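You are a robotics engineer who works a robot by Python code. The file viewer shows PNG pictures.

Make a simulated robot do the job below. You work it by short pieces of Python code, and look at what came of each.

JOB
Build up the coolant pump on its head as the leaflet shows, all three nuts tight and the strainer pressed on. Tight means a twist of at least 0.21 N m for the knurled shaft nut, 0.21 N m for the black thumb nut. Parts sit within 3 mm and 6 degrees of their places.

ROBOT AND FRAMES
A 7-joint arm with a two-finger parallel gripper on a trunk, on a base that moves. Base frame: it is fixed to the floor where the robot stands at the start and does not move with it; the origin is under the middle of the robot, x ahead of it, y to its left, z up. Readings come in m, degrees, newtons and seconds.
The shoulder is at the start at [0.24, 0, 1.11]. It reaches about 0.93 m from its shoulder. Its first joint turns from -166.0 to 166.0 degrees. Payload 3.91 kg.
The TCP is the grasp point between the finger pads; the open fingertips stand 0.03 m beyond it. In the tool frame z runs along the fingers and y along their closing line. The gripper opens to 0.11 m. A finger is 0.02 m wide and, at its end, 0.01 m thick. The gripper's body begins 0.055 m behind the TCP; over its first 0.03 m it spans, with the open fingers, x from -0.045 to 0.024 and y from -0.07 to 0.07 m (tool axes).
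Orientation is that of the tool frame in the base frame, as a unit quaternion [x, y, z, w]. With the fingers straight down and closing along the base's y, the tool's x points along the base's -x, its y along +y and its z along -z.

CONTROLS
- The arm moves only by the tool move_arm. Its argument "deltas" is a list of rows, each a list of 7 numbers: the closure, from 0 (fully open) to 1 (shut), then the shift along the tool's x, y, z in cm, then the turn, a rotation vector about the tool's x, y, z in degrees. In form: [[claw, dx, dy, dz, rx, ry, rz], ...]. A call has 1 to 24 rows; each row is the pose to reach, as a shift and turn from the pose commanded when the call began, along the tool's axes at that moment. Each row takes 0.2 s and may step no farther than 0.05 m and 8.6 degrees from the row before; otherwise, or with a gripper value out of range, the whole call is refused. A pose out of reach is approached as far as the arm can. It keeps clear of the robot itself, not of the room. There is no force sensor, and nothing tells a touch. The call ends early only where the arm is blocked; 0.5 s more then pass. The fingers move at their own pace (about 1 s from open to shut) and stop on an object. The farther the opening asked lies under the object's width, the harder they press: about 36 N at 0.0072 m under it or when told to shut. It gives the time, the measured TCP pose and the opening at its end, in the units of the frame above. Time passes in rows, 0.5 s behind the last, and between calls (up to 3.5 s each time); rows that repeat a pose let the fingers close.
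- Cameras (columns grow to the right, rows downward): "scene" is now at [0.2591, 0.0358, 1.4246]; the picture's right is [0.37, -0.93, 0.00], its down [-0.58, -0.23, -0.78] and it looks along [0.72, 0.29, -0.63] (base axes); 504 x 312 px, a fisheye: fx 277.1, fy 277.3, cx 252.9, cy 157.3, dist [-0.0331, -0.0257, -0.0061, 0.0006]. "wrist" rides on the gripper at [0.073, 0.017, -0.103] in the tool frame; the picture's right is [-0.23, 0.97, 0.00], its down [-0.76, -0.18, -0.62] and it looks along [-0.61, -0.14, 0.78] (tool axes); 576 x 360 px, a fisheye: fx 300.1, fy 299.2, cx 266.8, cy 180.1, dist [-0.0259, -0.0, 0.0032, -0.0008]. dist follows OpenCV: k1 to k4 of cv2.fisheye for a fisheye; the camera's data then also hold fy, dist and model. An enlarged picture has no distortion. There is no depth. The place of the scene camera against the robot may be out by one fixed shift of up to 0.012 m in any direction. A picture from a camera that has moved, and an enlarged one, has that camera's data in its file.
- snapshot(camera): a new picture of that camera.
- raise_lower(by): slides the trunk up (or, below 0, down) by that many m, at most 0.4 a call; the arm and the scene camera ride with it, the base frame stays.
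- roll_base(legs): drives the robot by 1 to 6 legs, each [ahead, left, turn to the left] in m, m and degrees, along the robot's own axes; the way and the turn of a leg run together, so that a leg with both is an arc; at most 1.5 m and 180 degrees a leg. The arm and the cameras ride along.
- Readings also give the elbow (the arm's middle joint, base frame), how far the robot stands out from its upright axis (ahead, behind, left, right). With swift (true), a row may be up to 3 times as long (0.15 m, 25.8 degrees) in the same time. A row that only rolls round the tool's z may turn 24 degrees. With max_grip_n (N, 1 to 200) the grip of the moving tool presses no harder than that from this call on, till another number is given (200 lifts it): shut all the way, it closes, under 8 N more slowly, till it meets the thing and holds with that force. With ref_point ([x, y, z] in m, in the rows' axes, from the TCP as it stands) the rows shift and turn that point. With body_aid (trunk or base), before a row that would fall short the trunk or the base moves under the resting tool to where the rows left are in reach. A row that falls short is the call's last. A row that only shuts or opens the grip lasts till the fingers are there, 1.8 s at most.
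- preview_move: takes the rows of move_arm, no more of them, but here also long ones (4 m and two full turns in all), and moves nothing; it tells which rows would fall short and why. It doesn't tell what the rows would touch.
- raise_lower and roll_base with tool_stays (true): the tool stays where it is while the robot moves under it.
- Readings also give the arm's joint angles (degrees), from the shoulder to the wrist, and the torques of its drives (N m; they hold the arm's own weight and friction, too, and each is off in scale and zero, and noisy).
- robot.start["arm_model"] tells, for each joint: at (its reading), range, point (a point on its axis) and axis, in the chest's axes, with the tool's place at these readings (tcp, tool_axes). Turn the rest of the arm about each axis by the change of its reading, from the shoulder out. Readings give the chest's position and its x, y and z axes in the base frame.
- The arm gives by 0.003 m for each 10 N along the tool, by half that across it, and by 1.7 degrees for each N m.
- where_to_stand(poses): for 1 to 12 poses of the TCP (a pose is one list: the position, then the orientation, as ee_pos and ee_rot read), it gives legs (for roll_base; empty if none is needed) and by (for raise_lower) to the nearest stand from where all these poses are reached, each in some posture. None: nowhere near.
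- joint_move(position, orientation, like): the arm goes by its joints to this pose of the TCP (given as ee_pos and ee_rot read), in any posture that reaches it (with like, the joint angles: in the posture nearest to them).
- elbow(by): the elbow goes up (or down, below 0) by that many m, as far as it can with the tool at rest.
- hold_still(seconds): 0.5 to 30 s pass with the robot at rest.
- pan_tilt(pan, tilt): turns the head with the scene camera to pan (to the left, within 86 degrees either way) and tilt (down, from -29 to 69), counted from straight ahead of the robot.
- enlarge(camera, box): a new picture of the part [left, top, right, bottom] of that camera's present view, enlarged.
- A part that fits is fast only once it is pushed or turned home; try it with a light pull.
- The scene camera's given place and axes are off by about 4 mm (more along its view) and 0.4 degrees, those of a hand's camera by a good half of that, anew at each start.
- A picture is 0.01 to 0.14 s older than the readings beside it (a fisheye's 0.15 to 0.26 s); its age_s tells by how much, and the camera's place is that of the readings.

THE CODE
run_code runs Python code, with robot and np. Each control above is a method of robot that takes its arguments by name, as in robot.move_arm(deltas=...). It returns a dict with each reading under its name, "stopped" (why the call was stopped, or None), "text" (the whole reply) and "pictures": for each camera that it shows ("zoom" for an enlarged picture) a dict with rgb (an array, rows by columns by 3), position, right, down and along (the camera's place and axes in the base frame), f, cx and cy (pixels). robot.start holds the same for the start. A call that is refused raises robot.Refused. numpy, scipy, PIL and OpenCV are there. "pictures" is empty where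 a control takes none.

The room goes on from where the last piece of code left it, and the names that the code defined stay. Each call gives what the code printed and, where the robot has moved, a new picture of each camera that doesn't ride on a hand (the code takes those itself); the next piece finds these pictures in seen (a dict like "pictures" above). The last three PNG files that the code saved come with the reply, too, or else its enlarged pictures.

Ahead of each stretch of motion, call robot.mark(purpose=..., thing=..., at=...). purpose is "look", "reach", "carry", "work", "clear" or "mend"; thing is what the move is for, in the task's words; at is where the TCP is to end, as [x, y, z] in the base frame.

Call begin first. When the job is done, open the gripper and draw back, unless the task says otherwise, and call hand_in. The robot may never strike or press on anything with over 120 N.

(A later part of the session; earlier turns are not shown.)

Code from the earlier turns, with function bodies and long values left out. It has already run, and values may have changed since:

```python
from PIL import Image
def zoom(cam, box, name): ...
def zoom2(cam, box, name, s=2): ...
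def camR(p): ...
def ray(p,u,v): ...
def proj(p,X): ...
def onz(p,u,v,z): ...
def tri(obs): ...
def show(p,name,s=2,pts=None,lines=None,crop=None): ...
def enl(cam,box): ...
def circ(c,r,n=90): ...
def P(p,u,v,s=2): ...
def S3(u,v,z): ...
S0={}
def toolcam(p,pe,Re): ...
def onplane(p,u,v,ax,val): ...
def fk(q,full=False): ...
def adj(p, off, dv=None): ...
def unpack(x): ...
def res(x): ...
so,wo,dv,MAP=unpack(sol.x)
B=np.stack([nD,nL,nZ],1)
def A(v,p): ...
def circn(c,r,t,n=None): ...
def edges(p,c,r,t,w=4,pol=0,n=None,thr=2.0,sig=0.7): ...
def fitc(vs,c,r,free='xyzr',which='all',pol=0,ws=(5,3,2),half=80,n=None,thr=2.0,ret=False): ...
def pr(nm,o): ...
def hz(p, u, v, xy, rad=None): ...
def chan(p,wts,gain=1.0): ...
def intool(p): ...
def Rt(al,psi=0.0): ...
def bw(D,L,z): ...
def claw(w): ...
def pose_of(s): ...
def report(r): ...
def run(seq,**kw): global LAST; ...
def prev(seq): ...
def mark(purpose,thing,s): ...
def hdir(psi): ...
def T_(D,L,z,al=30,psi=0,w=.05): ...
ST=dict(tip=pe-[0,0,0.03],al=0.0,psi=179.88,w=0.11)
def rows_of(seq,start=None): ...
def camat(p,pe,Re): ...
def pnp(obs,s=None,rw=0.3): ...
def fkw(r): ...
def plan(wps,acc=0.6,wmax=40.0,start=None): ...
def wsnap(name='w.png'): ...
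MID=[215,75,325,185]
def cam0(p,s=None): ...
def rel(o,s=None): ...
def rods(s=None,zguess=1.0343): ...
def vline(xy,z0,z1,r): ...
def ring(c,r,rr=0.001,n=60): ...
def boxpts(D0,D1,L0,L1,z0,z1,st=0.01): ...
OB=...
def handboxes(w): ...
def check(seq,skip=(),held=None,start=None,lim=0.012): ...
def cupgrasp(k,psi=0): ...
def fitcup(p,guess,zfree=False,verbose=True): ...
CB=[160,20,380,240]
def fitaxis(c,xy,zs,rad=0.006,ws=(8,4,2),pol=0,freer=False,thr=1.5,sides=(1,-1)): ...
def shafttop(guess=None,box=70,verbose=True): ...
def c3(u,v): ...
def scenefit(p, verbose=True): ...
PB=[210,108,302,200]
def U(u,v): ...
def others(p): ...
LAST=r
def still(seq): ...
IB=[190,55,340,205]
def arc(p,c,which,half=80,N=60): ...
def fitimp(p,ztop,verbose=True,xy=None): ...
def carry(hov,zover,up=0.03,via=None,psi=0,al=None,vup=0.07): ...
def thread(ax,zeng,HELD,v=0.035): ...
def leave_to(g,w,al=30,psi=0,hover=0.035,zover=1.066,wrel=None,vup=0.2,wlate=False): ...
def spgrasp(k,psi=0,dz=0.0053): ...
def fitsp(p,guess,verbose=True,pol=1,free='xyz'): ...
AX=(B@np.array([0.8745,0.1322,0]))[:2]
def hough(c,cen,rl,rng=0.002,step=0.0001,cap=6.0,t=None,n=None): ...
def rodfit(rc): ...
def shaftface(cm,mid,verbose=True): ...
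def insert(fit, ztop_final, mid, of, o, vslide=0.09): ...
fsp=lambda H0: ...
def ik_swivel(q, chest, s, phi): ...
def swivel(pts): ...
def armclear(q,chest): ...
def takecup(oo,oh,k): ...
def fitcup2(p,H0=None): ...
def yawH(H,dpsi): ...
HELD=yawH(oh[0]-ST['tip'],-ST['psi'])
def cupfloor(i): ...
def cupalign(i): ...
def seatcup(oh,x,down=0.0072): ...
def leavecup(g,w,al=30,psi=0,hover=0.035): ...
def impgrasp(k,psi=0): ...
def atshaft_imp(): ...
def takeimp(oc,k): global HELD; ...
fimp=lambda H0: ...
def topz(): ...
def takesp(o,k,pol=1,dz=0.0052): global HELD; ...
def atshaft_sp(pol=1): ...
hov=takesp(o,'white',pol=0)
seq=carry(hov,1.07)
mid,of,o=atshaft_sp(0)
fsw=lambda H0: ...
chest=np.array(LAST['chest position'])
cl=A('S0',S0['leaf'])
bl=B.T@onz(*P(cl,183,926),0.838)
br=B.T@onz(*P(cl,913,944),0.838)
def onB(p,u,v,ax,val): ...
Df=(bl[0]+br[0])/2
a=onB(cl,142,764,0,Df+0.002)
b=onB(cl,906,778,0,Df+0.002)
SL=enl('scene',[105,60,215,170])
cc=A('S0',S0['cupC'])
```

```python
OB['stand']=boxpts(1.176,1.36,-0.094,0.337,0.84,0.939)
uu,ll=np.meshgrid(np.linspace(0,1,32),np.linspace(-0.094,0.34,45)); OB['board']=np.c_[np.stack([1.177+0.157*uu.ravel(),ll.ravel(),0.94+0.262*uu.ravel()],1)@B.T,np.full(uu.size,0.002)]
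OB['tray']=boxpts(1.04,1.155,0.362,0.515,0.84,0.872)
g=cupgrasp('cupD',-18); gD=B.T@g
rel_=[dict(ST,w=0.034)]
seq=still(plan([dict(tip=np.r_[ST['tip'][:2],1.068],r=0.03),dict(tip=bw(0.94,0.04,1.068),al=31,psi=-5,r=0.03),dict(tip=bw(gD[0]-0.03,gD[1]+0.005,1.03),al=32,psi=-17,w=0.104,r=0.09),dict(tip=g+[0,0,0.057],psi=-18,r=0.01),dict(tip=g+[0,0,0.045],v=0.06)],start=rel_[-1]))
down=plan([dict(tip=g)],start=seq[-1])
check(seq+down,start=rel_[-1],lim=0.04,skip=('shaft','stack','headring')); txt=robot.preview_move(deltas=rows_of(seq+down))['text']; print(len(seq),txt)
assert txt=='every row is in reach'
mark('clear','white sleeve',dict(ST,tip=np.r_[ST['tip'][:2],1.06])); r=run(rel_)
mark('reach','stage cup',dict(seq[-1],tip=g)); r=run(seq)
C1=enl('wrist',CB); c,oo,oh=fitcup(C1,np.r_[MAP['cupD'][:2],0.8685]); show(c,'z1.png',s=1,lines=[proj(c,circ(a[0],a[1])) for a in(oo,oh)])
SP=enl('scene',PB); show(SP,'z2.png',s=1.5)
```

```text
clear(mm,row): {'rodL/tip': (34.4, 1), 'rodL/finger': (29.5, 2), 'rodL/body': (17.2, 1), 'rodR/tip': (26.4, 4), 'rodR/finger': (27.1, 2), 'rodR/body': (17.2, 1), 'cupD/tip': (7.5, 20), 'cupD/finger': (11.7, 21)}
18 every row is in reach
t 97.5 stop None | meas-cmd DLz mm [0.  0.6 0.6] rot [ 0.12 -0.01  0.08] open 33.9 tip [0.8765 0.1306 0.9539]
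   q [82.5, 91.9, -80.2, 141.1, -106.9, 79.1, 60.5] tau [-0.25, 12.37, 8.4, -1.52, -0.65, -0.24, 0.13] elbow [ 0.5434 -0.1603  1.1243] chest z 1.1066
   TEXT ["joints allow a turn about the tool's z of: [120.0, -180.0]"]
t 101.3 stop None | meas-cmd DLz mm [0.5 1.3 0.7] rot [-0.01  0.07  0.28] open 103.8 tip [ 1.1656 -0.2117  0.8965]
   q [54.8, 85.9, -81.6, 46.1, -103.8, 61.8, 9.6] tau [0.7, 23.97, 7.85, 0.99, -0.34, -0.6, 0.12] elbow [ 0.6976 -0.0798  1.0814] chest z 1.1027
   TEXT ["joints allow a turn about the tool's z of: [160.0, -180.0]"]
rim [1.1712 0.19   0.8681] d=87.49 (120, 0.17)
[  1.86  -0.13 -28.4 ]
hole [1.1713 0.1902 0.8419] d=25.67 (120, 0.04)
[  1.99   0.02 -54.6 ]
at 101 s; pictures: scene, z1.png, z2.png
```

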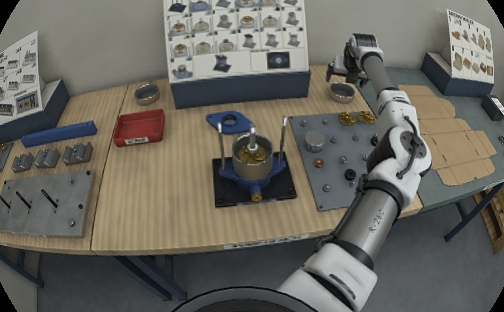

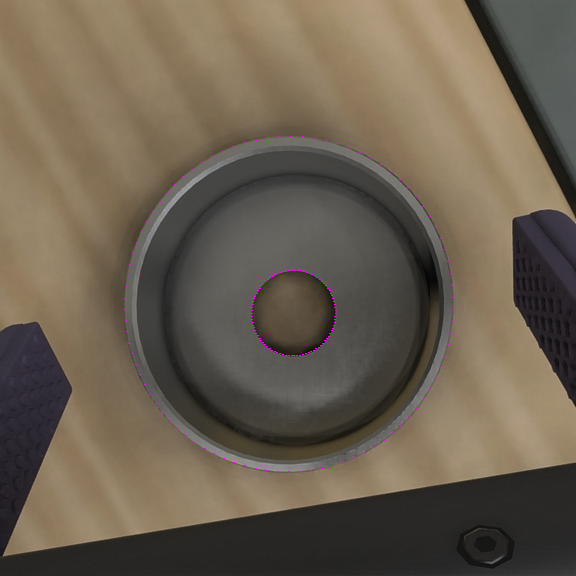

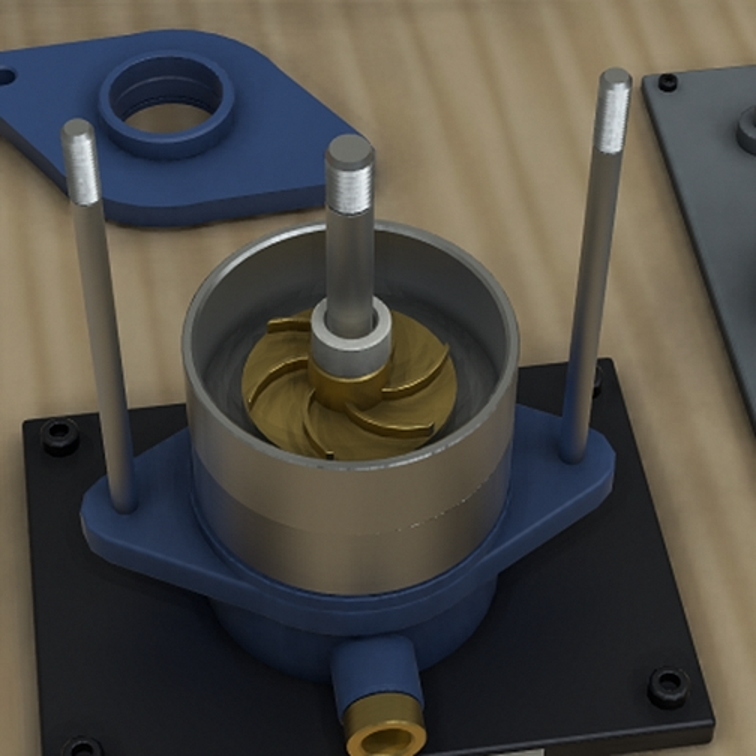

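```python
def takecup(oo,oh,k):
    dz=(0.01303/oh[1]-1)*(cam0(C1)['position'][2]-oh[0][2]); print('hand high by',dz)
    gt=np.r_[(oh[0]-0.003*hdir(ST['psi']))[:2],0.8515-np.clip(dz,-.003,.003)]
    seq=plan([dict(tip=gt,v=0.08)],acc=0.3); check(seq); seq+=[dict(seq[-1],w=0.0)]
    r=run(seq,max_grip_n=30); del OB[k]
    c,oo,oh=fitcup2(enl('wrist',CB))
    assert 0.086<r['opening']<0.0895
    return oh
oh=takecup(oo,oh,'cupD')
HELD=yawH(oh[0]-ST['tip'],-ST['psi'])
pre=np.r_[AX-HELD[:2],cupfloor(2)+0.008-HELD[2]]
t=ST['tip']
seq=still(plan([dict(tip=t+[0,0,0.05],v=0.1,r=0.02),dict(tip=bw(1.04,-0.10,1.075),psi=-10,r=0.08),dict(tip=np.r_[pre[:2],1.084],psi=0,r=0.022),dict(tip=pre+[0,0,0.01],v=0.11,r=0.005),dict(tip=pre,v=0.05)],acc=0.5))
check(seq,held=(0.044,0.048,-0.013,0.017),skip=('stack','shaft'),lim=0.025); txt=robot.preview_move(deltas=rows_of(seq))['text']; print(len(seq),txt)
assert txt=='every row is in reach'
mark('carry','stage cup',dict(seq[-1],tip=pre-[0,0,0.008])); r=run(seq)
oh,x,gsp=cupalign(2)
```

```text
hand high by 0.003125945151077864
clear(mm,row): {'cupD/tip': (6.9, 4), 'cupD/finger': (10.3, 5)}
t 103.8 stop None | meas-cmd DLz mm [-0.6  1.9  0.1] rot [0.03 0.2  0.28] open 88.5 tip [ 1.1647 -0.2108  0.8485]
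   q [55.2, 82.2, -83.4, 46.6, -105.5, 58.0, 10.2] tau [0.22, 23.58, 7.79, 1.33, -0.27, -0.67, 0.13] elbow [ 0.6961 -0.0807  1.0558] chest z 1.1027
   TEXT ["joints allow a turn about the tool's z of: [170.0, -180.0]"]
hole [ 5.12 -1.34 -6.85] (120, 0.04) rim [ 5.26 -1.15 18.55] (73, 0.29)
clear(mm,row): {'rodR/part': (12.2, 17), 'rodL/part': (12.0, 17), 'rodL/tip': (6.1, 18), 'rodR/tip': (6.3, 18), 'rodL/finger': (7.6, 21), 'rodR/finger': (7.7, 21)}
22 every row is in reach
t 108.5 stop None | meas-cmd DLz mm [-0.   0.9 -0.3] rot [0.25 0.16 0.2 ] open 88.5 tip [0.8692 0.1319 0.9669]
   q [84.1, 92.8, -78.3, 143.3, -106.6, 78.5, 61.4] tau [0.09, 12.46, 10.12, -2.14, -1.04, -0.39, 0.06] elbow [ 0.5326 -0.1595  1.133 ] chest z 1.1049
   TEXT ["joints allow a turn about the tool's z of: [120.0, -170.0]"]
hole [ 5.33  0.28 -6.78] (94, 0.08) rim [ 5.24  0.13 18.62] (81, 0.33)
axis [5.1275 0.0032] (110, 0.22)
spacer [ 5.12 -0.31 -7.85] (7.58, 4.93)
at 108 s; pictures: scene, z1.png
```

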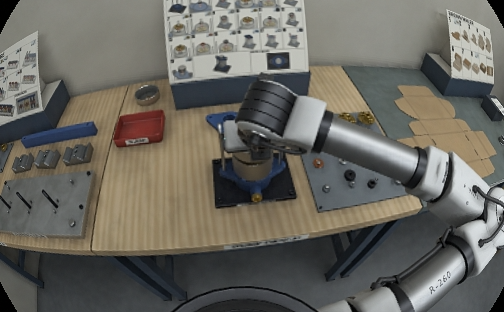

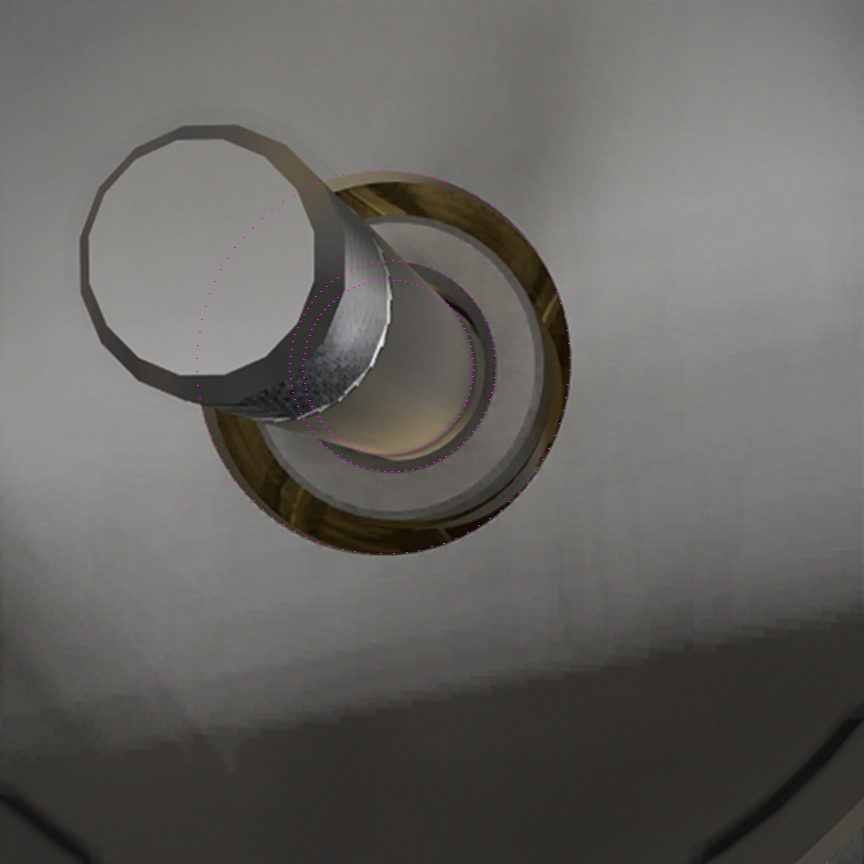

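```python
HELD=oh[0]-ST['tip']
seatcup(oh,x,down=0.0083); print('expected',(1.019-cupfloor(2))*1e3)
```

```text
t 109.4 stop None | meas-cmd DLz mm [0.1 0.1 1.2] rot [ 0.13 -0.07  0.07] open 88.5 tip [0.869  0.1316 0.9586]
   q [84.2, 92.3, -79.6, 143.6, -108.1, 78.2, 61.7] tau [-0.33, 11.97, 8.45, -2.19, -0.85, -0.32, 0.16] elbow [ 0.5354 -0.1609  1.126 ] chest z 1.1051
   TEXT ["joints allow a turn about the tool's z of: [120.0, -150.0]"]
hole [ 5.38  0.28 -6.66] (93, 0.08) rim [ 5.45  0.4  18.74] (90, 0.46)
shaft top [0.874  0.1315 1.0175] (110, 0.37) cup floor below it by 65.6
expected 66.99999999999984
at 109 s; pictures: scene, z1.png
```

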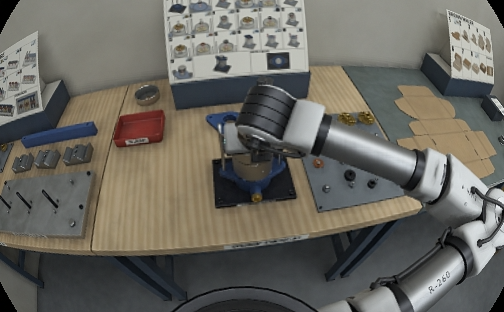

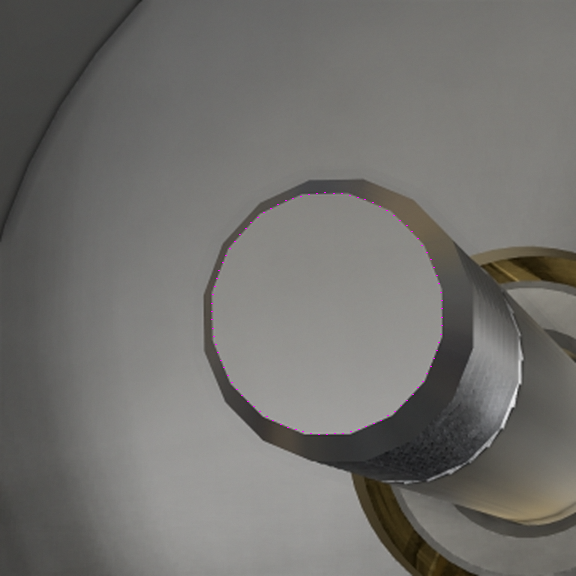

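```python
OB['stack']=ring([*AX,0.9775],0.0435)
g=impgrasp('imp3'); rel_,seq=leavecup(g,0.034); check(seq,start=rel_[-1]); print(len(seq))
mark('clear','stage cup',dict(ST,tip=np.r_[ST['tip'][:2],1.06])); r=run(rel_)
mark('reach','impeller',dict(seq[-1],tip=g)); r=run(still(seq))
H=enl('wrist',IB); c,od,oc=fitimp(H,0.8704,xy=MAP['imp3'][:2]); show(c,'z1.png',s=1,lines=[proj(c,circ(a[0],a[1])) for a in(od,oc)])
def stackcheck(items):
    cs=scenefit(enl('scene',PB)); O=[pr(nm,fitc([cs],[*MAP['shaft'][:2],z],r_,free='z',pol=0,ws=(4,2),which=wh)) for nm,z,r_,wh in items]
    show(cs,'z2.png',s=3,crop=(110,70,370,390),lines=[proj(cs,circ(a[0],a[1])) for a in O])
stackcheck([('rim',0.9785,0.0445,'all')])
```

```text
clear(mm,row): {'rodL/tip': (3.4, 1), 'rodL/finger': (6.9, 1), 'rodR/tip': (3.0, 1), 'rodR/finger': (6.8, 1), 'stack/tip': (1.9, 1), 'stack/finger': (8.9, 1), 'shaft/tip': (10.9, 3)}
16
t 110.2 stop None | meas-cmd DLz mm [ 0.1 -0.2 -0.6] rot [ 0.02 -0.05  0.04] open 93.5 tip [0.869  0.1316 0.9586]
   q [84.2, 92.2, -79.9, 143.7, -108.5, 78.1, 61.8] tau [0.11, 11.59, 8.62, -1.71, -0.67, -0.39, 0.06] elbow [ 0.5325 -0.1621  1.1252] chest z 1.1049
   TEXT ["joints allow a turn about the tool's z of: [120.0, -150.0]"]
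t 113.7 stop None | meas-cmd DLz mm [ 0.6  1.3 -1.1] rot [ 0.03 -0.14  0.31] open 34.5 tip [ 1.0428 -0.1787  0.9024]
   q [78.7, 81.5, -80.2, 81.4, -100.5, 68.1, 1.0] tau [-0.03, 20.43, 10.7, 1.43, -0.27, -0.5, 0.14] elbow [ 0.5674 -0.1509  1.0582] chest z 1.1069
   TEXT ["joints allow a turn about the tool's z of: [180.0, -170.0]"]
disc [1.039  0.1777 0.8575] d=57.90 (68, 0.13)
[ -4.07  -0.69 -44.94]
chamfer [1.0391 0.1776 0.8714] d=14.43 (108, 0.09)
[ -3.99  -0.73 -31.04]
scene fit 4 [ 0.3 -0.  -1.   0.2  0.1  0.4  0.3 -0.6]
rim [0.7801 0.416  0.9787] d=89.00 (100, 0.4)
at 114 s; pictures: scene, z1.png, z2.png
```

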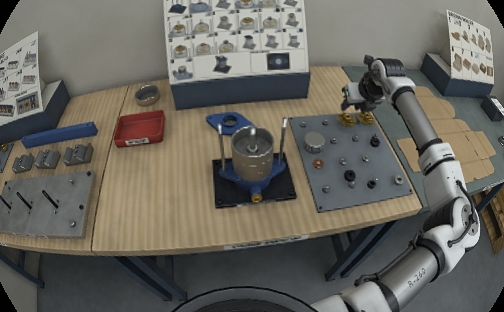

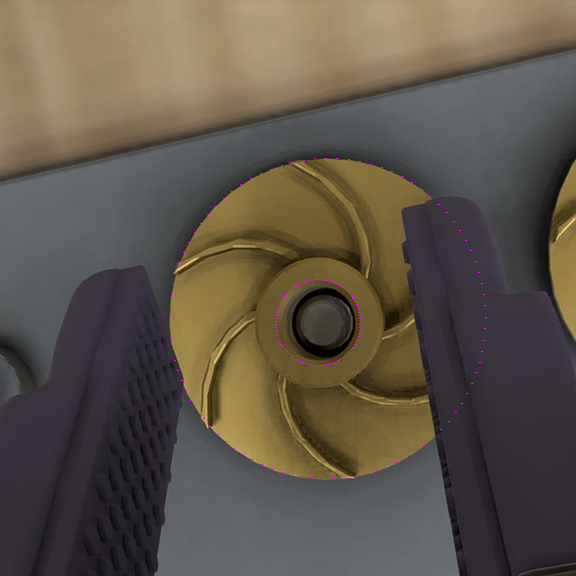

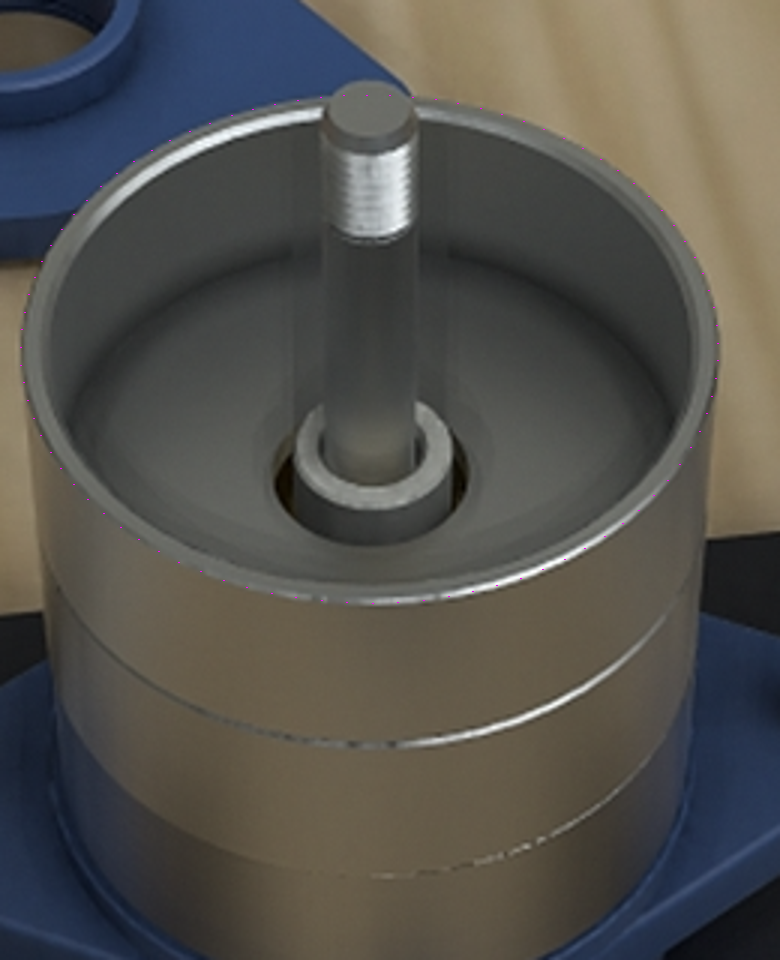

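```python
seq,hov=takeimp(oc,'imp3')
mark('carry','impeller',dict(ST,tip=np.r_[hov[:2],0.972])); r=run(seq)
mid,of,oc=atshaft_imp()
```

```text
t 115.7 stop None | meas-cmd DLz mm [ 0.2  2.1 -0. ] rot [ 0.03 -0.14  0.31] open 21.5 tip [ 1.043  -0.1794  0.8676]
   q [78.7, 79.0, -82.3, 80.8, -102.3, 65.6, 0.4] tau [0.2, 19.14, 10.28, 1.4, -0.08, -0.56, 0.17] elbow [ 0.5678 -0.1471  1.04  ] chest z 1.1069
   TEXT ["joints allow a turn about the tool's z of: [180.0, -170.0]"]
disc [1.0385 0.1776 0.8568] d=57.90 (61, 0.16)
[ -4.79   0.13 -10.72]
chamfer [1.0386 0.1775 0.8707] d=14.43 (113, 0.06)
[-4.71  0.07  3.18]
clear(mm,row): {'shaft/part': (3.8, 15)}
t 119.2 stop None | meas-cmd DLz mm [-0.5  1.7 -0.8] rot [ 0.09 -0.01  0.19] open 21.4 tip [0.8792 0.1321 1.0388]
   q [81.4, 98.4, -66.9, 136.5, -92.7, 83.0, 57.9] tau [-0.75, 12.32, 8.8, -3.48, -0.79, -0.35, 0.11] elbow [ 0.5477 -0.1519  1.1694] chest z 1.1036
   TEXT ["joints allow a turn about the tool's z of: [110.0, -230.0]"]
disc [0.7801 0.4166 1.0281] d=57.90 (59, 0.17)
[ -4.76   0.16 -10.74]
chamfer [0.7802 0.4166 1.042 ] d=14.42 (117, 0.05)
[-4.68  0.11  3.16]
rods: mid [0.8752 0.1319 1.0351] yaw -0.16 [(120, 0.3), (120, 0.35)]
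face [0.8751 0.1319 1.0198] (6.7, 6.09)
at 119 s; pictures: scene, z1.png
```

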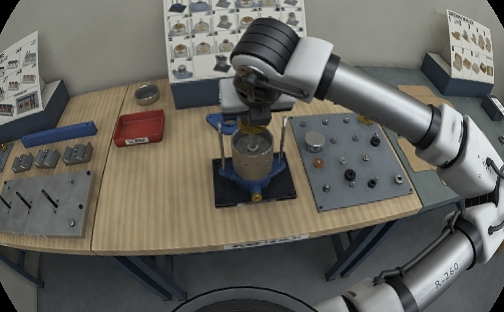

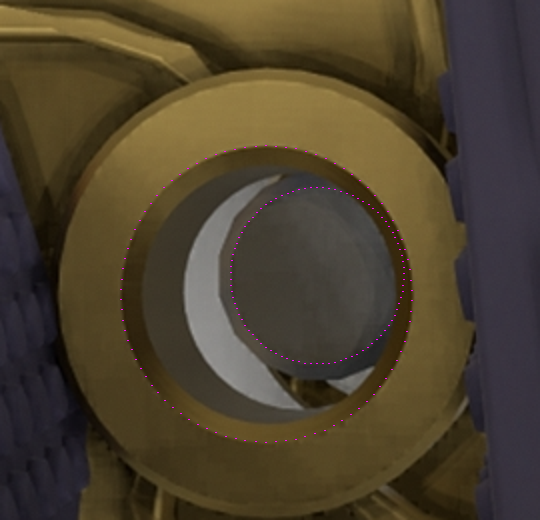

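```python
insert(fimp,0.891+0.084-0.0008,mid,of,oc)
Image.fromarray(wsnap(None)['rgb']).save('w.png')
MAP['blk2'][2]=0.8583
g=spgrasp('blk2',-50)
rel_,seq=leave_to(g,0.034,psi=-50); seq=still(seq); down=plan([dict(tip=g)],start=seq[-1]); down+=[dict(down[-1],w=0.02)]
check(seq+down,start=rel_[-1]); print(len(seq))
```

```text
t 120.6 stop None | meas-cmd DLz mm [ 0.5 -0.7 -0.9] rot [ 0.05 -0.03  0.32] open 21.4 tip [0.8798 0.1318 1.0156]
   q [81.7, 96.9, -70.5, 137.9, -96.3, 81.6, 58.5] tau [0.19, 11.87, 9.13, -3.17, -0.66, -0.32, 0.08] elbow [ 0.548  -0.1537  1.1561] chest z 1.1036
   TEXT ["joints allow a turn about the tool's z of: [110.0, -230.0]"]
disc [0.7808 0.4165 1.005 ] d=57.90 (62, 0.18)
[ -4.77   0.17 -10.65]
chamfer [0.781  0.4164 1.0189] d=14.39 (115, 0.06)
[-4.66  0.09  3.25]
shift in hand 0.05 mm
clear(mm,row): {}
t 122.0 stop None | meas-cmd DLz mm [-0.8  0.3  0.1] rot [ 0.03 -0.14  0.31] open 21.4 tip [0.8798 0.1318 0.972 ]
   q [82.1, 94.2, -77.4, 140.1, -103.5, 79.1, 60.1] tau [-0.57, 11.98, 9.09, -2.54, -0.6, -0.36, 0.05] elbow [ 0.5469 -0.156   1.1384] chest z 1.1036
   TEXT ["joints allow a turn about the tool's z of: [120.0, -230.0]"]
disc [0.7808 0.4164 0.9613] d=57.90 (61, 0.14)
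[ -4.8    0.15 -10.71]
chamfer [0.7809 0.4165 0.9752] d=14.47 (69, 0.16)
[-4.67  0.13  3.19]
shift in hand 0.04 mm
clear(mm,row): {'shaft/tip': (11.0, 1), 'shaft/finger': (11.0, 1), 'blk2/tip': (-0.5, 19), 'pegB/tip': (3.5, 19)}
15
at 122 s; pictures: scene, w.png
```

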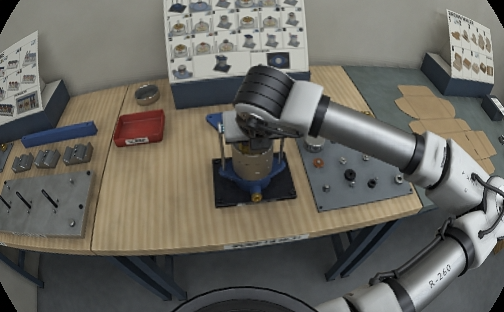

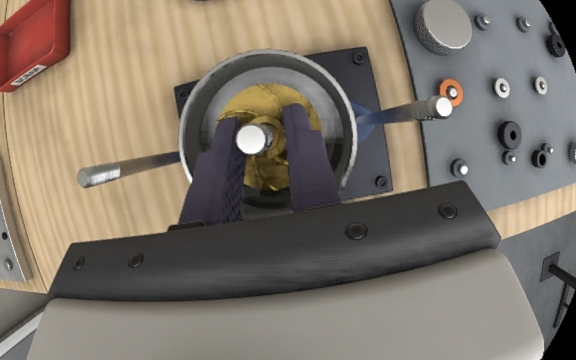

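```python
g=spgrasp('blk2',-55)
rel_,seq=leave_to(g,0.034,psi=-55); seq=still(seq); down=plan([dict(tip=g)],start=seq[-1])
txt=robot.preview_move(deltas=rows_of(seq+down))['text']; print(len(seq),txt); assert txt=='every row is in reach'
mark('clear','impeller',dict(ST,tip=np.r_[ST['tip'][:2],1.06])); r=run(rel_)
mark('reach','black spacer',dict(seq[-1],tip=g)); r=run(seq)
H=enl('wrist',MID); c=cam0(H)
g0,sc=hough(c,MAP['blk2'],[(0.0105,-.0005),(0.00724,0)],rng=0.003)
c,o=fitsp(H,g0); show(c,'z1.png',s=1,lines=[proj(c,circ(a[0],a[1])) for a in(o,)])
stackcheck([('disc',0.9605,0.029,'all')])
```

```text
16 every row is in reach
t 122.8 stop None | meas-cmd DLz mm [-0.5  0.3  0.3] rot [ 0.05 -0.03  0.32] open 34.0 tip [0.8798 0.1318 0.972 ]
   q [82.0, 94.2, -77.4, 140.0, -103.4, 79.1, 60.1] tau [0.23, 11.27, 8.84, -1.92, -0.69, -0.29, 0.1] elbow [ 0.5469 -0.156   1.1384] chest z 1.1036
   TEXT ["joints allow a turn about the tool's z of: [120.0, -230.0]"]
t 126.1 stop None | meas-cmd DLz mm [ 1.6 -0.7 -2. ] rot [0.21 0.23 0.3 ] open 34.0 tip [ 0.8073 -0.1643  0.888 ]
   q [107.2, 87.3, -91.4, 127.5, -121.8, 83.0, 76.5] tau [0.18, 13.94, 10.0, 0.25, -0.65, -0.08, 0.09] elbow [ 0.3897 -0.1642  1.0896] chest z 1.1053
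   TEXT ["joints allow a turn about the tool's z of: [120.0, -130.0]"]
chamfer [0.8125 0.117  0.8603] d=14.48 (120, 0.06)
[ -2.34   3.32 -27.74]
scene fit 4 [ 0.3 -0.1 -1.1  0.2  0.   0.4  0.6 -0.5]
disc [0.7801 0.416  0.9603] d=58.00 (94, 0.39)
at 126 s; pictures: scene, z1.png, z2.png
```

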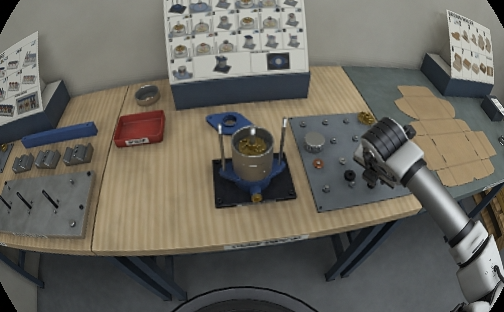

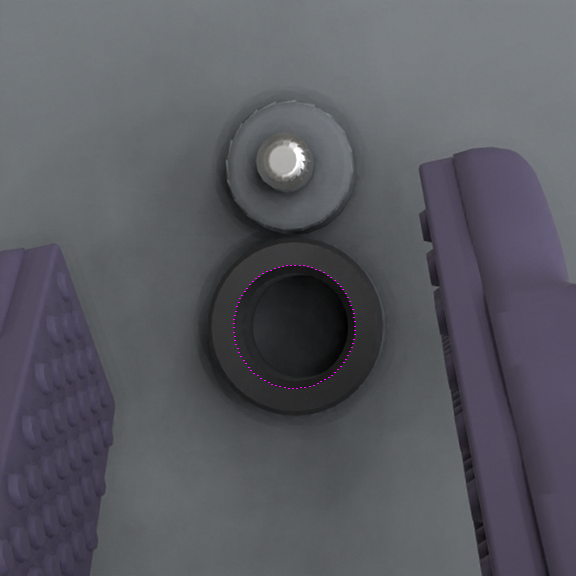

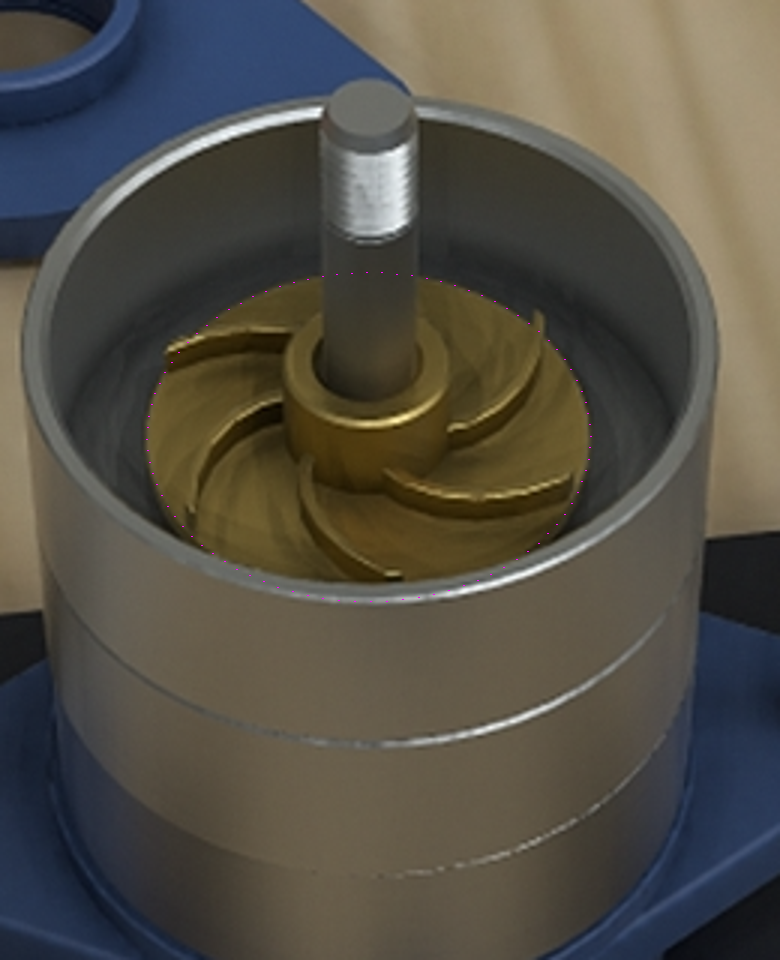

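```python
hov=takesp(o,'blk2',dz=0.0055)
seq=carry(hov,1.07); check(seq,held=(0.0105,0.0105,-0.007,0.007),lim=0.025,skip=('pegB',))
mark('carry','black spacer',dict(ST,tip=np.r_[hov[:2],0.982])); r=run(seq)
mid,of,o=atshaft_sp(1)
```

```text
clear(mm,row): {'blk2/tip': (6.5, 4), 'pegB/tip': (9.9, 4)}
t 128.4 stop None | meas-cmd DLz mm [ 0.9  1.7 -1.3] rot [ 0.13  0.11 -0.17] open 19.9 tip [ 0.8068 -0.1636  0.8548]
   q [107.2, 85.0, -95.6, 127.3, -126.5, 81.6, 78.1] tau [-0.24, 13.37, 10.11, 0.52, -0.77, -0.11, 0.11] elbow [ 0.3903 -0.1571  1.0695] chest z 1.1053
   TEXT ["joints allow a turn about the tool's z of: [140.0, -120.0]"]
chamfer [0.8135 0.1165 0.8594] d=14.48 (120, 0.08)
[-1.07  1.8   4.69]
clear(mm,row): {'thA/tip': (23.7, 1), 'thA/finger': (21.9, 1), 'pegA/tip': (24.7, 1), 'pegA/finger': (24.9, 1), 'rodR/part': (24.2, 11), 'shaft/part': (4.3, 14), 'shaft/tip': (11.2, 14)}
t 131.6 stop None | meas-cmd DLz mm [-0.6  2.2 -0.2] rot [0.22 0.09 0.22] open 19.9 tip [0.8766 0.132  1.0333]
   q [82.3, 99.4, -68.2, 137.3, -92.7, 81.1, 58.4] tau [0.56, 11.24, 8.92, -3.35, -0.61, -0.25, 0.11] elbow [ 0.5421 -0.1495  1.1786] chest z 1.1053
   TEXT ["joints allow a turn about the tool's z of: [110.0, -230.0]"]
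chamfer [0.7802 0.4165 1.038 ] d=14.48 (118, 0.07)
[-2.06  0.16  4.66]
rods: mid [0.8754 0.1303 1.0326] yaw -0.17 [(120, 0.42), (120, 0.3)]
face [0.8754 0.1303 1.0173] (5.72, 5.35)
at 132 s; pictures: scene, z1.png
```

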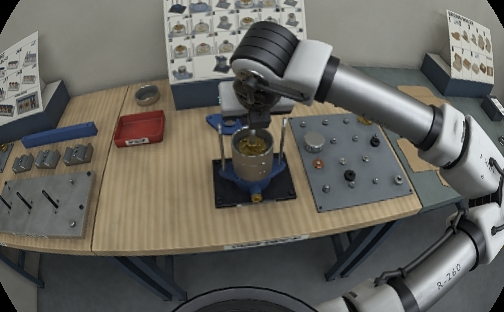

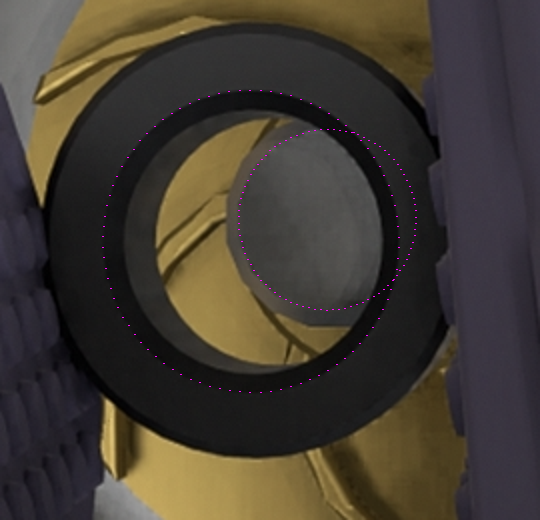

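```python
insert(fsp,0.891+0.096,mid,of,o)
Image.fromarray(wsnap(None)['rgb']).save('w.png')
g=cupgrasp('cupC',4); gD=B.T@g
mark('clear','black spacer',dict(ST,tip=np.r_[ST['tip'][:2],1.07]))
seq=[dict(ST,w=0.034)]; seq+=plan([dict(tip=np.r_[ST['tip'][:2],1.07])],start=seq[-1]); r=run(seq)
mark('reach','stage cup',dict(ST,tip=g,al=32,psi=4))
r=robot.elbow(by=0.12); LAST=r; report(r); print(swivel(fk(r['joint angles'],True)[2]))
seq=still(plan([dict(tip=bw(1.13,0.41,1.06),al=32,psi=4,w=0.104,r=0.10),dict(tip=g+[0,0,0.075],r=0.02),dict(tip=g+[0,0,0.05],v=0.06)]))
down=plan([dict(tip=g)],start=seq[-1])
check(seq+down,lim=0.05,skip=('shaft','stack','headring')); txt=robot.preview_move(deltas=rows_of(seq+down))['text']; print(len(seq),txt)
```

```text
t 133.0 stop None | meas-cmd DLz mm [-1.5  1.2  0.4] rot [0.23 0.19 0.23] open 19.5 tip [0.8774 0.1302 1.0116]
   q [82.5, 98.0, -71.6, 138.3, -96.0, 79.9, 58.8] tau [0.24, 10.9, 8.05, -3.66, -1.11, -0.46, 0.19] elbow [ 0.5414 -0.1574  1.1692] chest z 1.1054
   TEXT ["joints allow a turn about the tool's z of: [110.0, -230.0]"]
chamfer [0.7817 0.4151 1.0162] d=14.48 (120, 0.1)
[-1.99  0.14  4.65]
shift in hand 0.07 mm
clear(mm,row): {}
t 134.5 stop None | meas-cmd DLz mm [-0.5 -0.2  0.3] rot [-0.02  0.01  0.16] open 19.3 tip [0.8774 0.1302 0.9808]
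   q [82.8, 96.2, -76.6, 140.1, -101.5, 78.0, 60.0] tau [1.38, 11.66, 7.86, -3.37, -0.81, 0.52, 0.1] elbow [ 0.5414 -0.1569  1.1544] chest z 1.1053
   TEXT ["joints allow a turn about the tool's z of: [120.0, -230.0]"]
chamfer [0.7812 0.4149 0.9856] d=14.48 (71, 0.09)
[-2.53  0.15  4.81]
shift in hand 0.50 mm
t 136.5 stop None | meas-cmd DLz mm [0.5 0.7 1.6] rot [-0.02  0.01  0.16] open 34.5 tip [0.8774 0.1302 1.07  ]
   q [82.1, 101.8, -63.2, 134.1, -87.5, 83.2, 56.2] tau [0.01, 10.71, 8.1, -3.74, -0.76, -0.4, 0.15] elbow [ 0.5449 -0.1493  1.196 ] chest z 1.1053
   TEXT ["joints allow a turn about the tool's z of: [110.0, -220.0]"]
t 137.4 stop None | meas-cmd DLz mm [-0.1 -0.3  0.3] rot [-0.02  0.01  0.16] open 34.5 tip [0.8774 0.1302 1.07  ]
   q [86.6, 111.1, -65.9, 133.9, -82.7, 73.3, 55.2] tau [0.05, 10.3, 8.56, -5.02, -0.54, -0.35, 0.01] elbow [ 0.5157 -0.1352  1.2464] chest z 1.1026
   TEXT ['out of reach, approached as far as the arm can: row 1']
12.065201473367386
clear(mm,row): {'rodL/tip': (28.8, 1), 'rodR/tip': (29.2, 1), 'board/tip': (23.7, 12), 'board/finger': (22.1, 13), 'stand/tip': (37.3, 14), 'board/body': (23.1, 20), 'stand/finger': (34.6, 20), 'cupC/tip': (7.5, 19), 'board/wrist': (44.8, 20), 'stand/body': (28.1, 20), 'board/back': (49.1, 19), 'cupC/finger': (12.2, 20), 'tray/back': (33.3, 20), 'cupC/body': (48.9, 20), 'tray/body': (48.2, 20)}
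17 every row is in reach
at 137 s; pictures: scene, w.png
```

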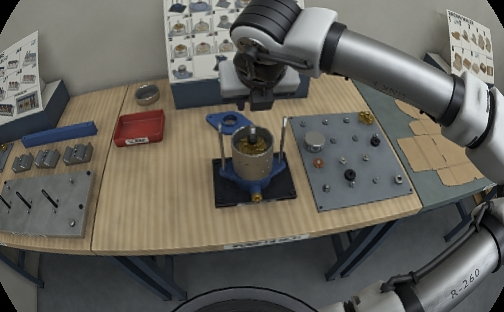

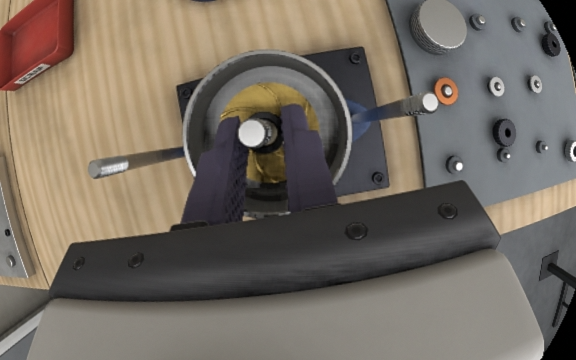

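```python
seq=still(plan([dict(tip=bw(1.13,0.42,1.065),al=32,psi=3,w=0.104,r=0.08),dict(tip=np.r_[g[:2],0.99],psi=4)]))
check(seq,lim=0.05,skip=('shaft','stack','headring'))
chest=np.array(LAST['chest position'])
for s in seq[2::2]: print(armclear(ik_swivel(np.array([30,100,-90,80,-100,60,40.]),chest,s,-5),chest),end=' ')
print()
r=run(seq); print(swivel(fk(r['joint angles'],True)[2]),armclear(np.array(r['joint angles']),np.array(r['chest position'])))
show(wsnap(None),'w.png',s=1.5)
```

```text
clear(mm,row): {'rodL/tip': (28.9, 1), 'rodR/tip': (29.2, 1), 'board/tip': (31.2, 12), 'board/finger': (28.8, 13), 'board/body': (32.8, 14)}
(np.float64(0.225), array([ 0.655, -0.108,  1.163])) (np.float64(0.188), array([ 0.723, -0.052,  1.163])) (np.float64(0.161), array([0.772, 0.013, 1.164])) (np.float64(0.146), array([0.804, 0.086, 1.164])) (np.float64(0.13), array([0.82 , 0.157, 1.155])) (np.float64(0.123), array([0.821, 0.236, 1.142])) (np.float64(0.132), array([0.818, 0.259, 1.141])) 
t 140.9 stop None | meas-cmd DLz mm [-0.2 -0.3  0.9] rot [-0.06  0.21  0.25] open 104.5 tip [1.2551 0.4418 0.99  ]
   q [-4.6, 97.6, -91.6, 30.6, -101.8, 68.5, 33.4] tau [-0.18, 24.49, 6.07, -1.2, -0.48, -0.64, 0.14] elbow [0.8147 0.2564 1.1516] chest z 1.1054
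   TEXT ["joints allow a turn about the tool's z of: [140.0, -200.0]"]
3.5582895643079215 (np.float64(0.141), array([0.817, 0.258, 1.152]))
at 141 s; pictures: scene, w.png
```

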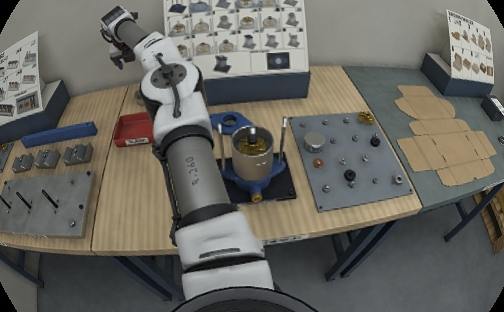

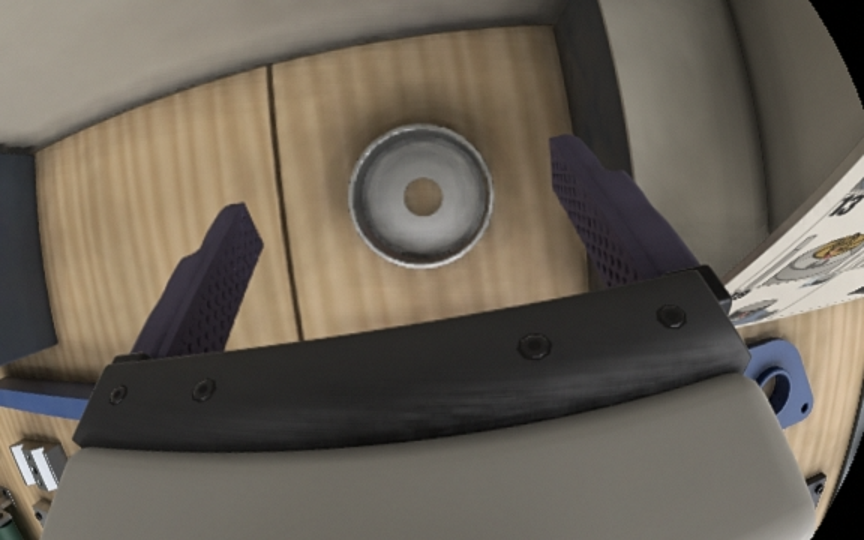

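```python
r=robot.elbow(by=0.06); LAST=r; report(r); ph=swivel(fk(r['joint angles'],True)[2]); chest=np.array(r['chest position']); print(ph)
for dphi in(0,-15):
    print(armclear(ik_swivel(np.array(r['joint angles']),chest,dict(ST,tip=g),ph+dphi),chest))
C1=enl('wrist',[200,50,360,210]); c,oo,oh=fitcup(C1,np.r_[MAP['cupC'][:2],0.8685]); show(c,'z1.png',s=1,lines=[proj(c,circ(a[0],a[1])) for a in(oo,oh)])
```

```text
t 142.5 stop None | meas-cmd DLz mm [-0.2 -0.3  0.5] rot [-0.03  0.21  0.15] open 104.5 tip [1.2551 0.4418 0.99  ]
   q [-10.2, 108.9, -140.2, 30.6, -53.0, 56.3, 30.3] tau [0.38, 25.4, 4.22, -7.22, -0.44, -0.43, 0.04] elbow [0.8036 0.2784 1.196 ] chest z 1.1037
52.398978019857665
(np.float64(0.132), array([0.816, 0.274, 1.133]))
(np.float64(0.113), array([0.82 , 0.262, 1.12 ]))
rim [1.0375 0.8365 0.8681] d=88.43 (120, 0.18)
[   2.12    0.4  -121.9 ]
hole [1.0373 0.8367 0.8419] d=25.92 (120, 0.03)
[   2.07    0.62 -148.1 ]
at 143 s; pictures: scene, z1.png
```

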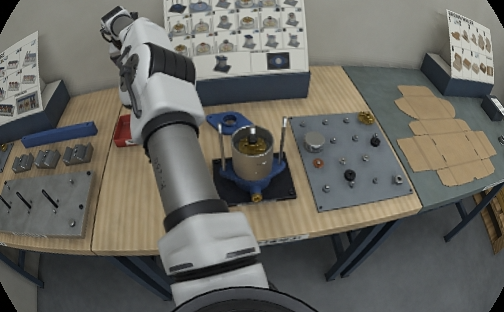

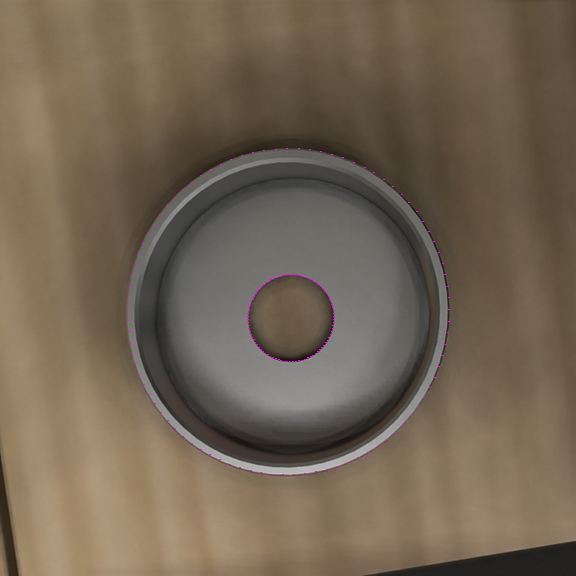

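```python
r=run(still(plan([dict(tip=np.r_[(oh[0]-0.0025*hdir(4))[:2],0.905],v=0.15,r=0.005),dict(tip=np.r_[(oh[0]-0.0025*hdir(4))[:2],0.895],v=0.05)],acc=0.4)))
ph=swivel(fk(r['joint angles'],True)[2]); ac=armclear(ik_swivel(np.array(r['joint angles']),chest,dict(ST,tip=g),ph),chest); print(ph,ac)
assert ac[0]>0.1
C1=enl('wrist',CB); c,oo,oh=fitcup(C1,np.r_[MAP['cupC'][:2],0.8685])
def takecup(oo,oh,k):
    gt=np.r_[(oh[0]-0.0022*hdir(ST['psi']))[:2],0.8512]
    seq=plan([dict(tip=gt,v=0.08)],acc=0.3); check(seq); seq+=[dict(seq[-1],w=0.0)]
    r=run(seq,max_grip_n=30); del OB[k]
    c,oo,oh=fitcup2(enl('wrist',CB))
    assert 0.086<r['opening']<0.0895
    return oh
oh=takecup(oo,oh,'cupC')
HELD=yawH(oh[0]-ST['tip'],-ST['psi'])
pre=np.r_[AX-HELD[:2],cupfloor(3)+0.008-HELD[2]]
t=ST['tip']
seq=still(plan([dict(tip=t+[0,0,0.09],v=0.12,r=0.04),dict(tip=bw(1.13,0.42,1.08),psi=3,r=0.08),dict(tip=np.r_[pre[:2],1.086],psi=0,r=0.022),dict(tip=pre+[0,0,0.01],v=0.11,r=0.005),dict(tip=pre,v=0.05)],acc=0.5))
check(seq,held=(0.044,0.048,-0.013,0.017),skip=('stack','shaft'),lim=0.035); txt=robot.preview_move(deltas=rows_of(seq))['text']; print(len(seq),txt)
```

```text
t 144.2 stop None | meas-cmd DLz mm [-1.1  0.4  1.2] rot [-0.03  0.21  0.15] open 104.5 tip [1.2546 0.4422 0.895 ]
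   q [-5.8, 98.8, -123.7, 34.2, -76.0, 52.8, 38.0] tau [-0.42, 25.47, 5.44, -5.19, -0.34, -0.5, 0.16] elbow [0.8192 0.2589 1.1405] chest z 1.1066
   TEXT ["joints allow a turn about the tool's z of: [130.0, -210.0]"]
34.684510084674386 (np.float64(0.11), array([0.82 , 0.26 , 1.117]))
rim [1.0362 0.8373 0.8681] d=88.33 (120, 0.24)
[  1.61   1.16 -26.9 ]
hole [1.0361 0.8375 0.8419] d=25.85 (120, 0.04)
[  1.57   1.35 -53.1 ]
clear(mm,row): {'cupC/tip': (5.9, 4), 'cupC/finger': (11.0, 4)}
t 146.4 stop None | meas-cmd DLz mm [0.6 0.2 0.6] rot [-0.15  0.11  0.11] open 88.3 tip [1.254  0.4434 0.8512]
   q [-6.9, 94.8, -124.6, 32.2, -77.4, 49.9, 38.7] tau [-0.69, 25.26, 5.27, -5.11, -0.33, -0.44, 0.03] elbow [0.8156 0.2643 1.1149] chest z 1.1067
   TEXT ["joints allow a turn about the tool's z of: [130.0, -210.0]"]
hole [ 1.8   0.47 -9.91] (120, 0.07) rim [ 1.79  0.21 15.49] (64, 0.4)
clear(mm,row): {'stand/body': (29.8, 1), 'board/body': (24.8, 1), 'tray/back': (35.0, 1), 'rodL/part': (11.9, 20), 'rodL/tip': (6.2, 20), 'rodR/tip': (6.3, 20), 'rodR/part': (12.0, 20), 'rodL/finger': (4.7, 22), 'rodR/finger': (4.7, 22)}
23 every row is in reach
at 146 s; pictures: scene, 339_zoom.png, 341_zoom.png
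```

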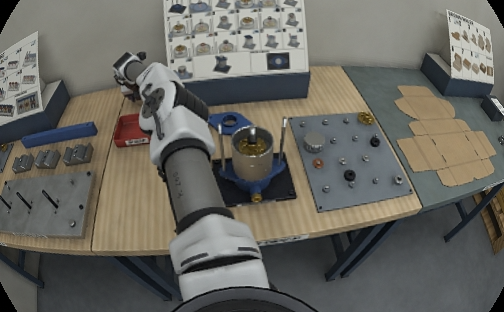

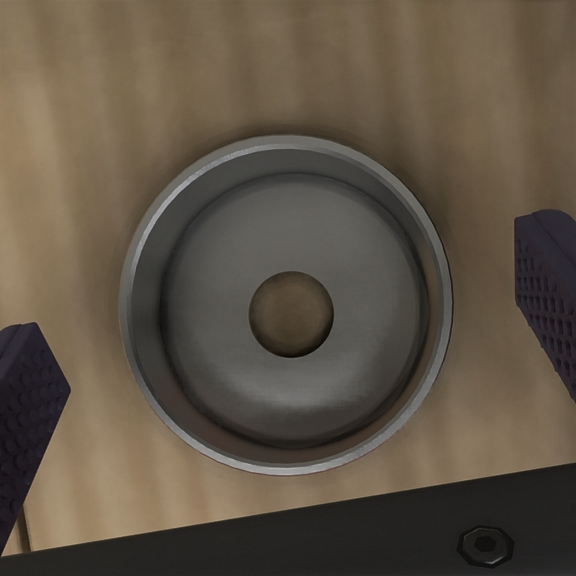

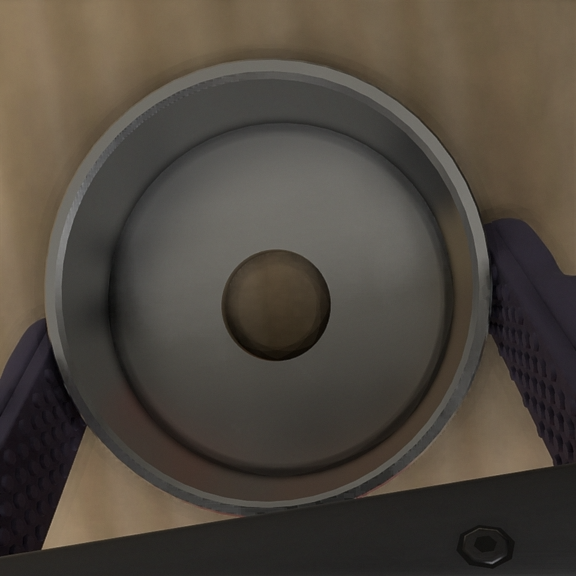

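```python
cl_=[armclear(ik_swivel(np.array([10,100,-110,50,-90,55,40.]),chest,s,20),chest)[0] for s in seq[1:14:2]]; print(np.array(cl_))
assert min(cl_)>0.09
mark('carry','stage cup',dict(seq[-1],tip=pre-[0,0,0.008])); r=run(seq)
c,oo,oh=fitcup2(enl('wrist',CB),HELD); HELD=oh[0]-ST['tip']
cm=cam0(enl('wrist',MID))
ft,sc=hough(cm,np.r_[AX,1.0185],[(0.00488,0),(0.00588,-0.0015)],rng=0.003); print('face',rel((ft,)),sc)
gs,sc=hough(cm,np.r_[AX,0.987],[(0.00724,0),(0.01,0)],rng=0.003); print('spacer',rel((gs,)),sc)
show(cm,'z1.png',s=1.5,lines=[proj(cm,circ(oh[0],oh[1])),proj(cm,circ(gs,0.00724)),proj(cm,circ(ft,0.00488))])
```

```text
[0.105 0.127 0.167 0.216 0.246 0.251 0.252]
t 151.8 stop None | meas-cmd DLz mm [-1.6 -1.4  1.4] rot [-0.05  0.21 -0.  ] open 88.3 tip [0.8727 0.1319 0.9979]
   q [83.8, 96.6, -72.8, 141.1, -99.9, 79.2, 60.4] tau [0.19, 11.96, 10.44, -3.5, -1.02, -0.49, 0.07] elbow [ 0.536  -0.159   1.1553] chest z 1.1029
   TEXT ["joints allow a turn about the tool's z of: [120.0, -230.0]"]
hole [ 1.77  0.34 -9.82] (120, 0.05) rim [ 1.71  0.15 15.58] (84, 0.36)
face [ 2.45  0.02 20.59] (10.29, 5.89)
spacer [  4.46   2.39 -10.91] (5.66, 5.6)
at 152 s; pictures: scene, z1.png
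```

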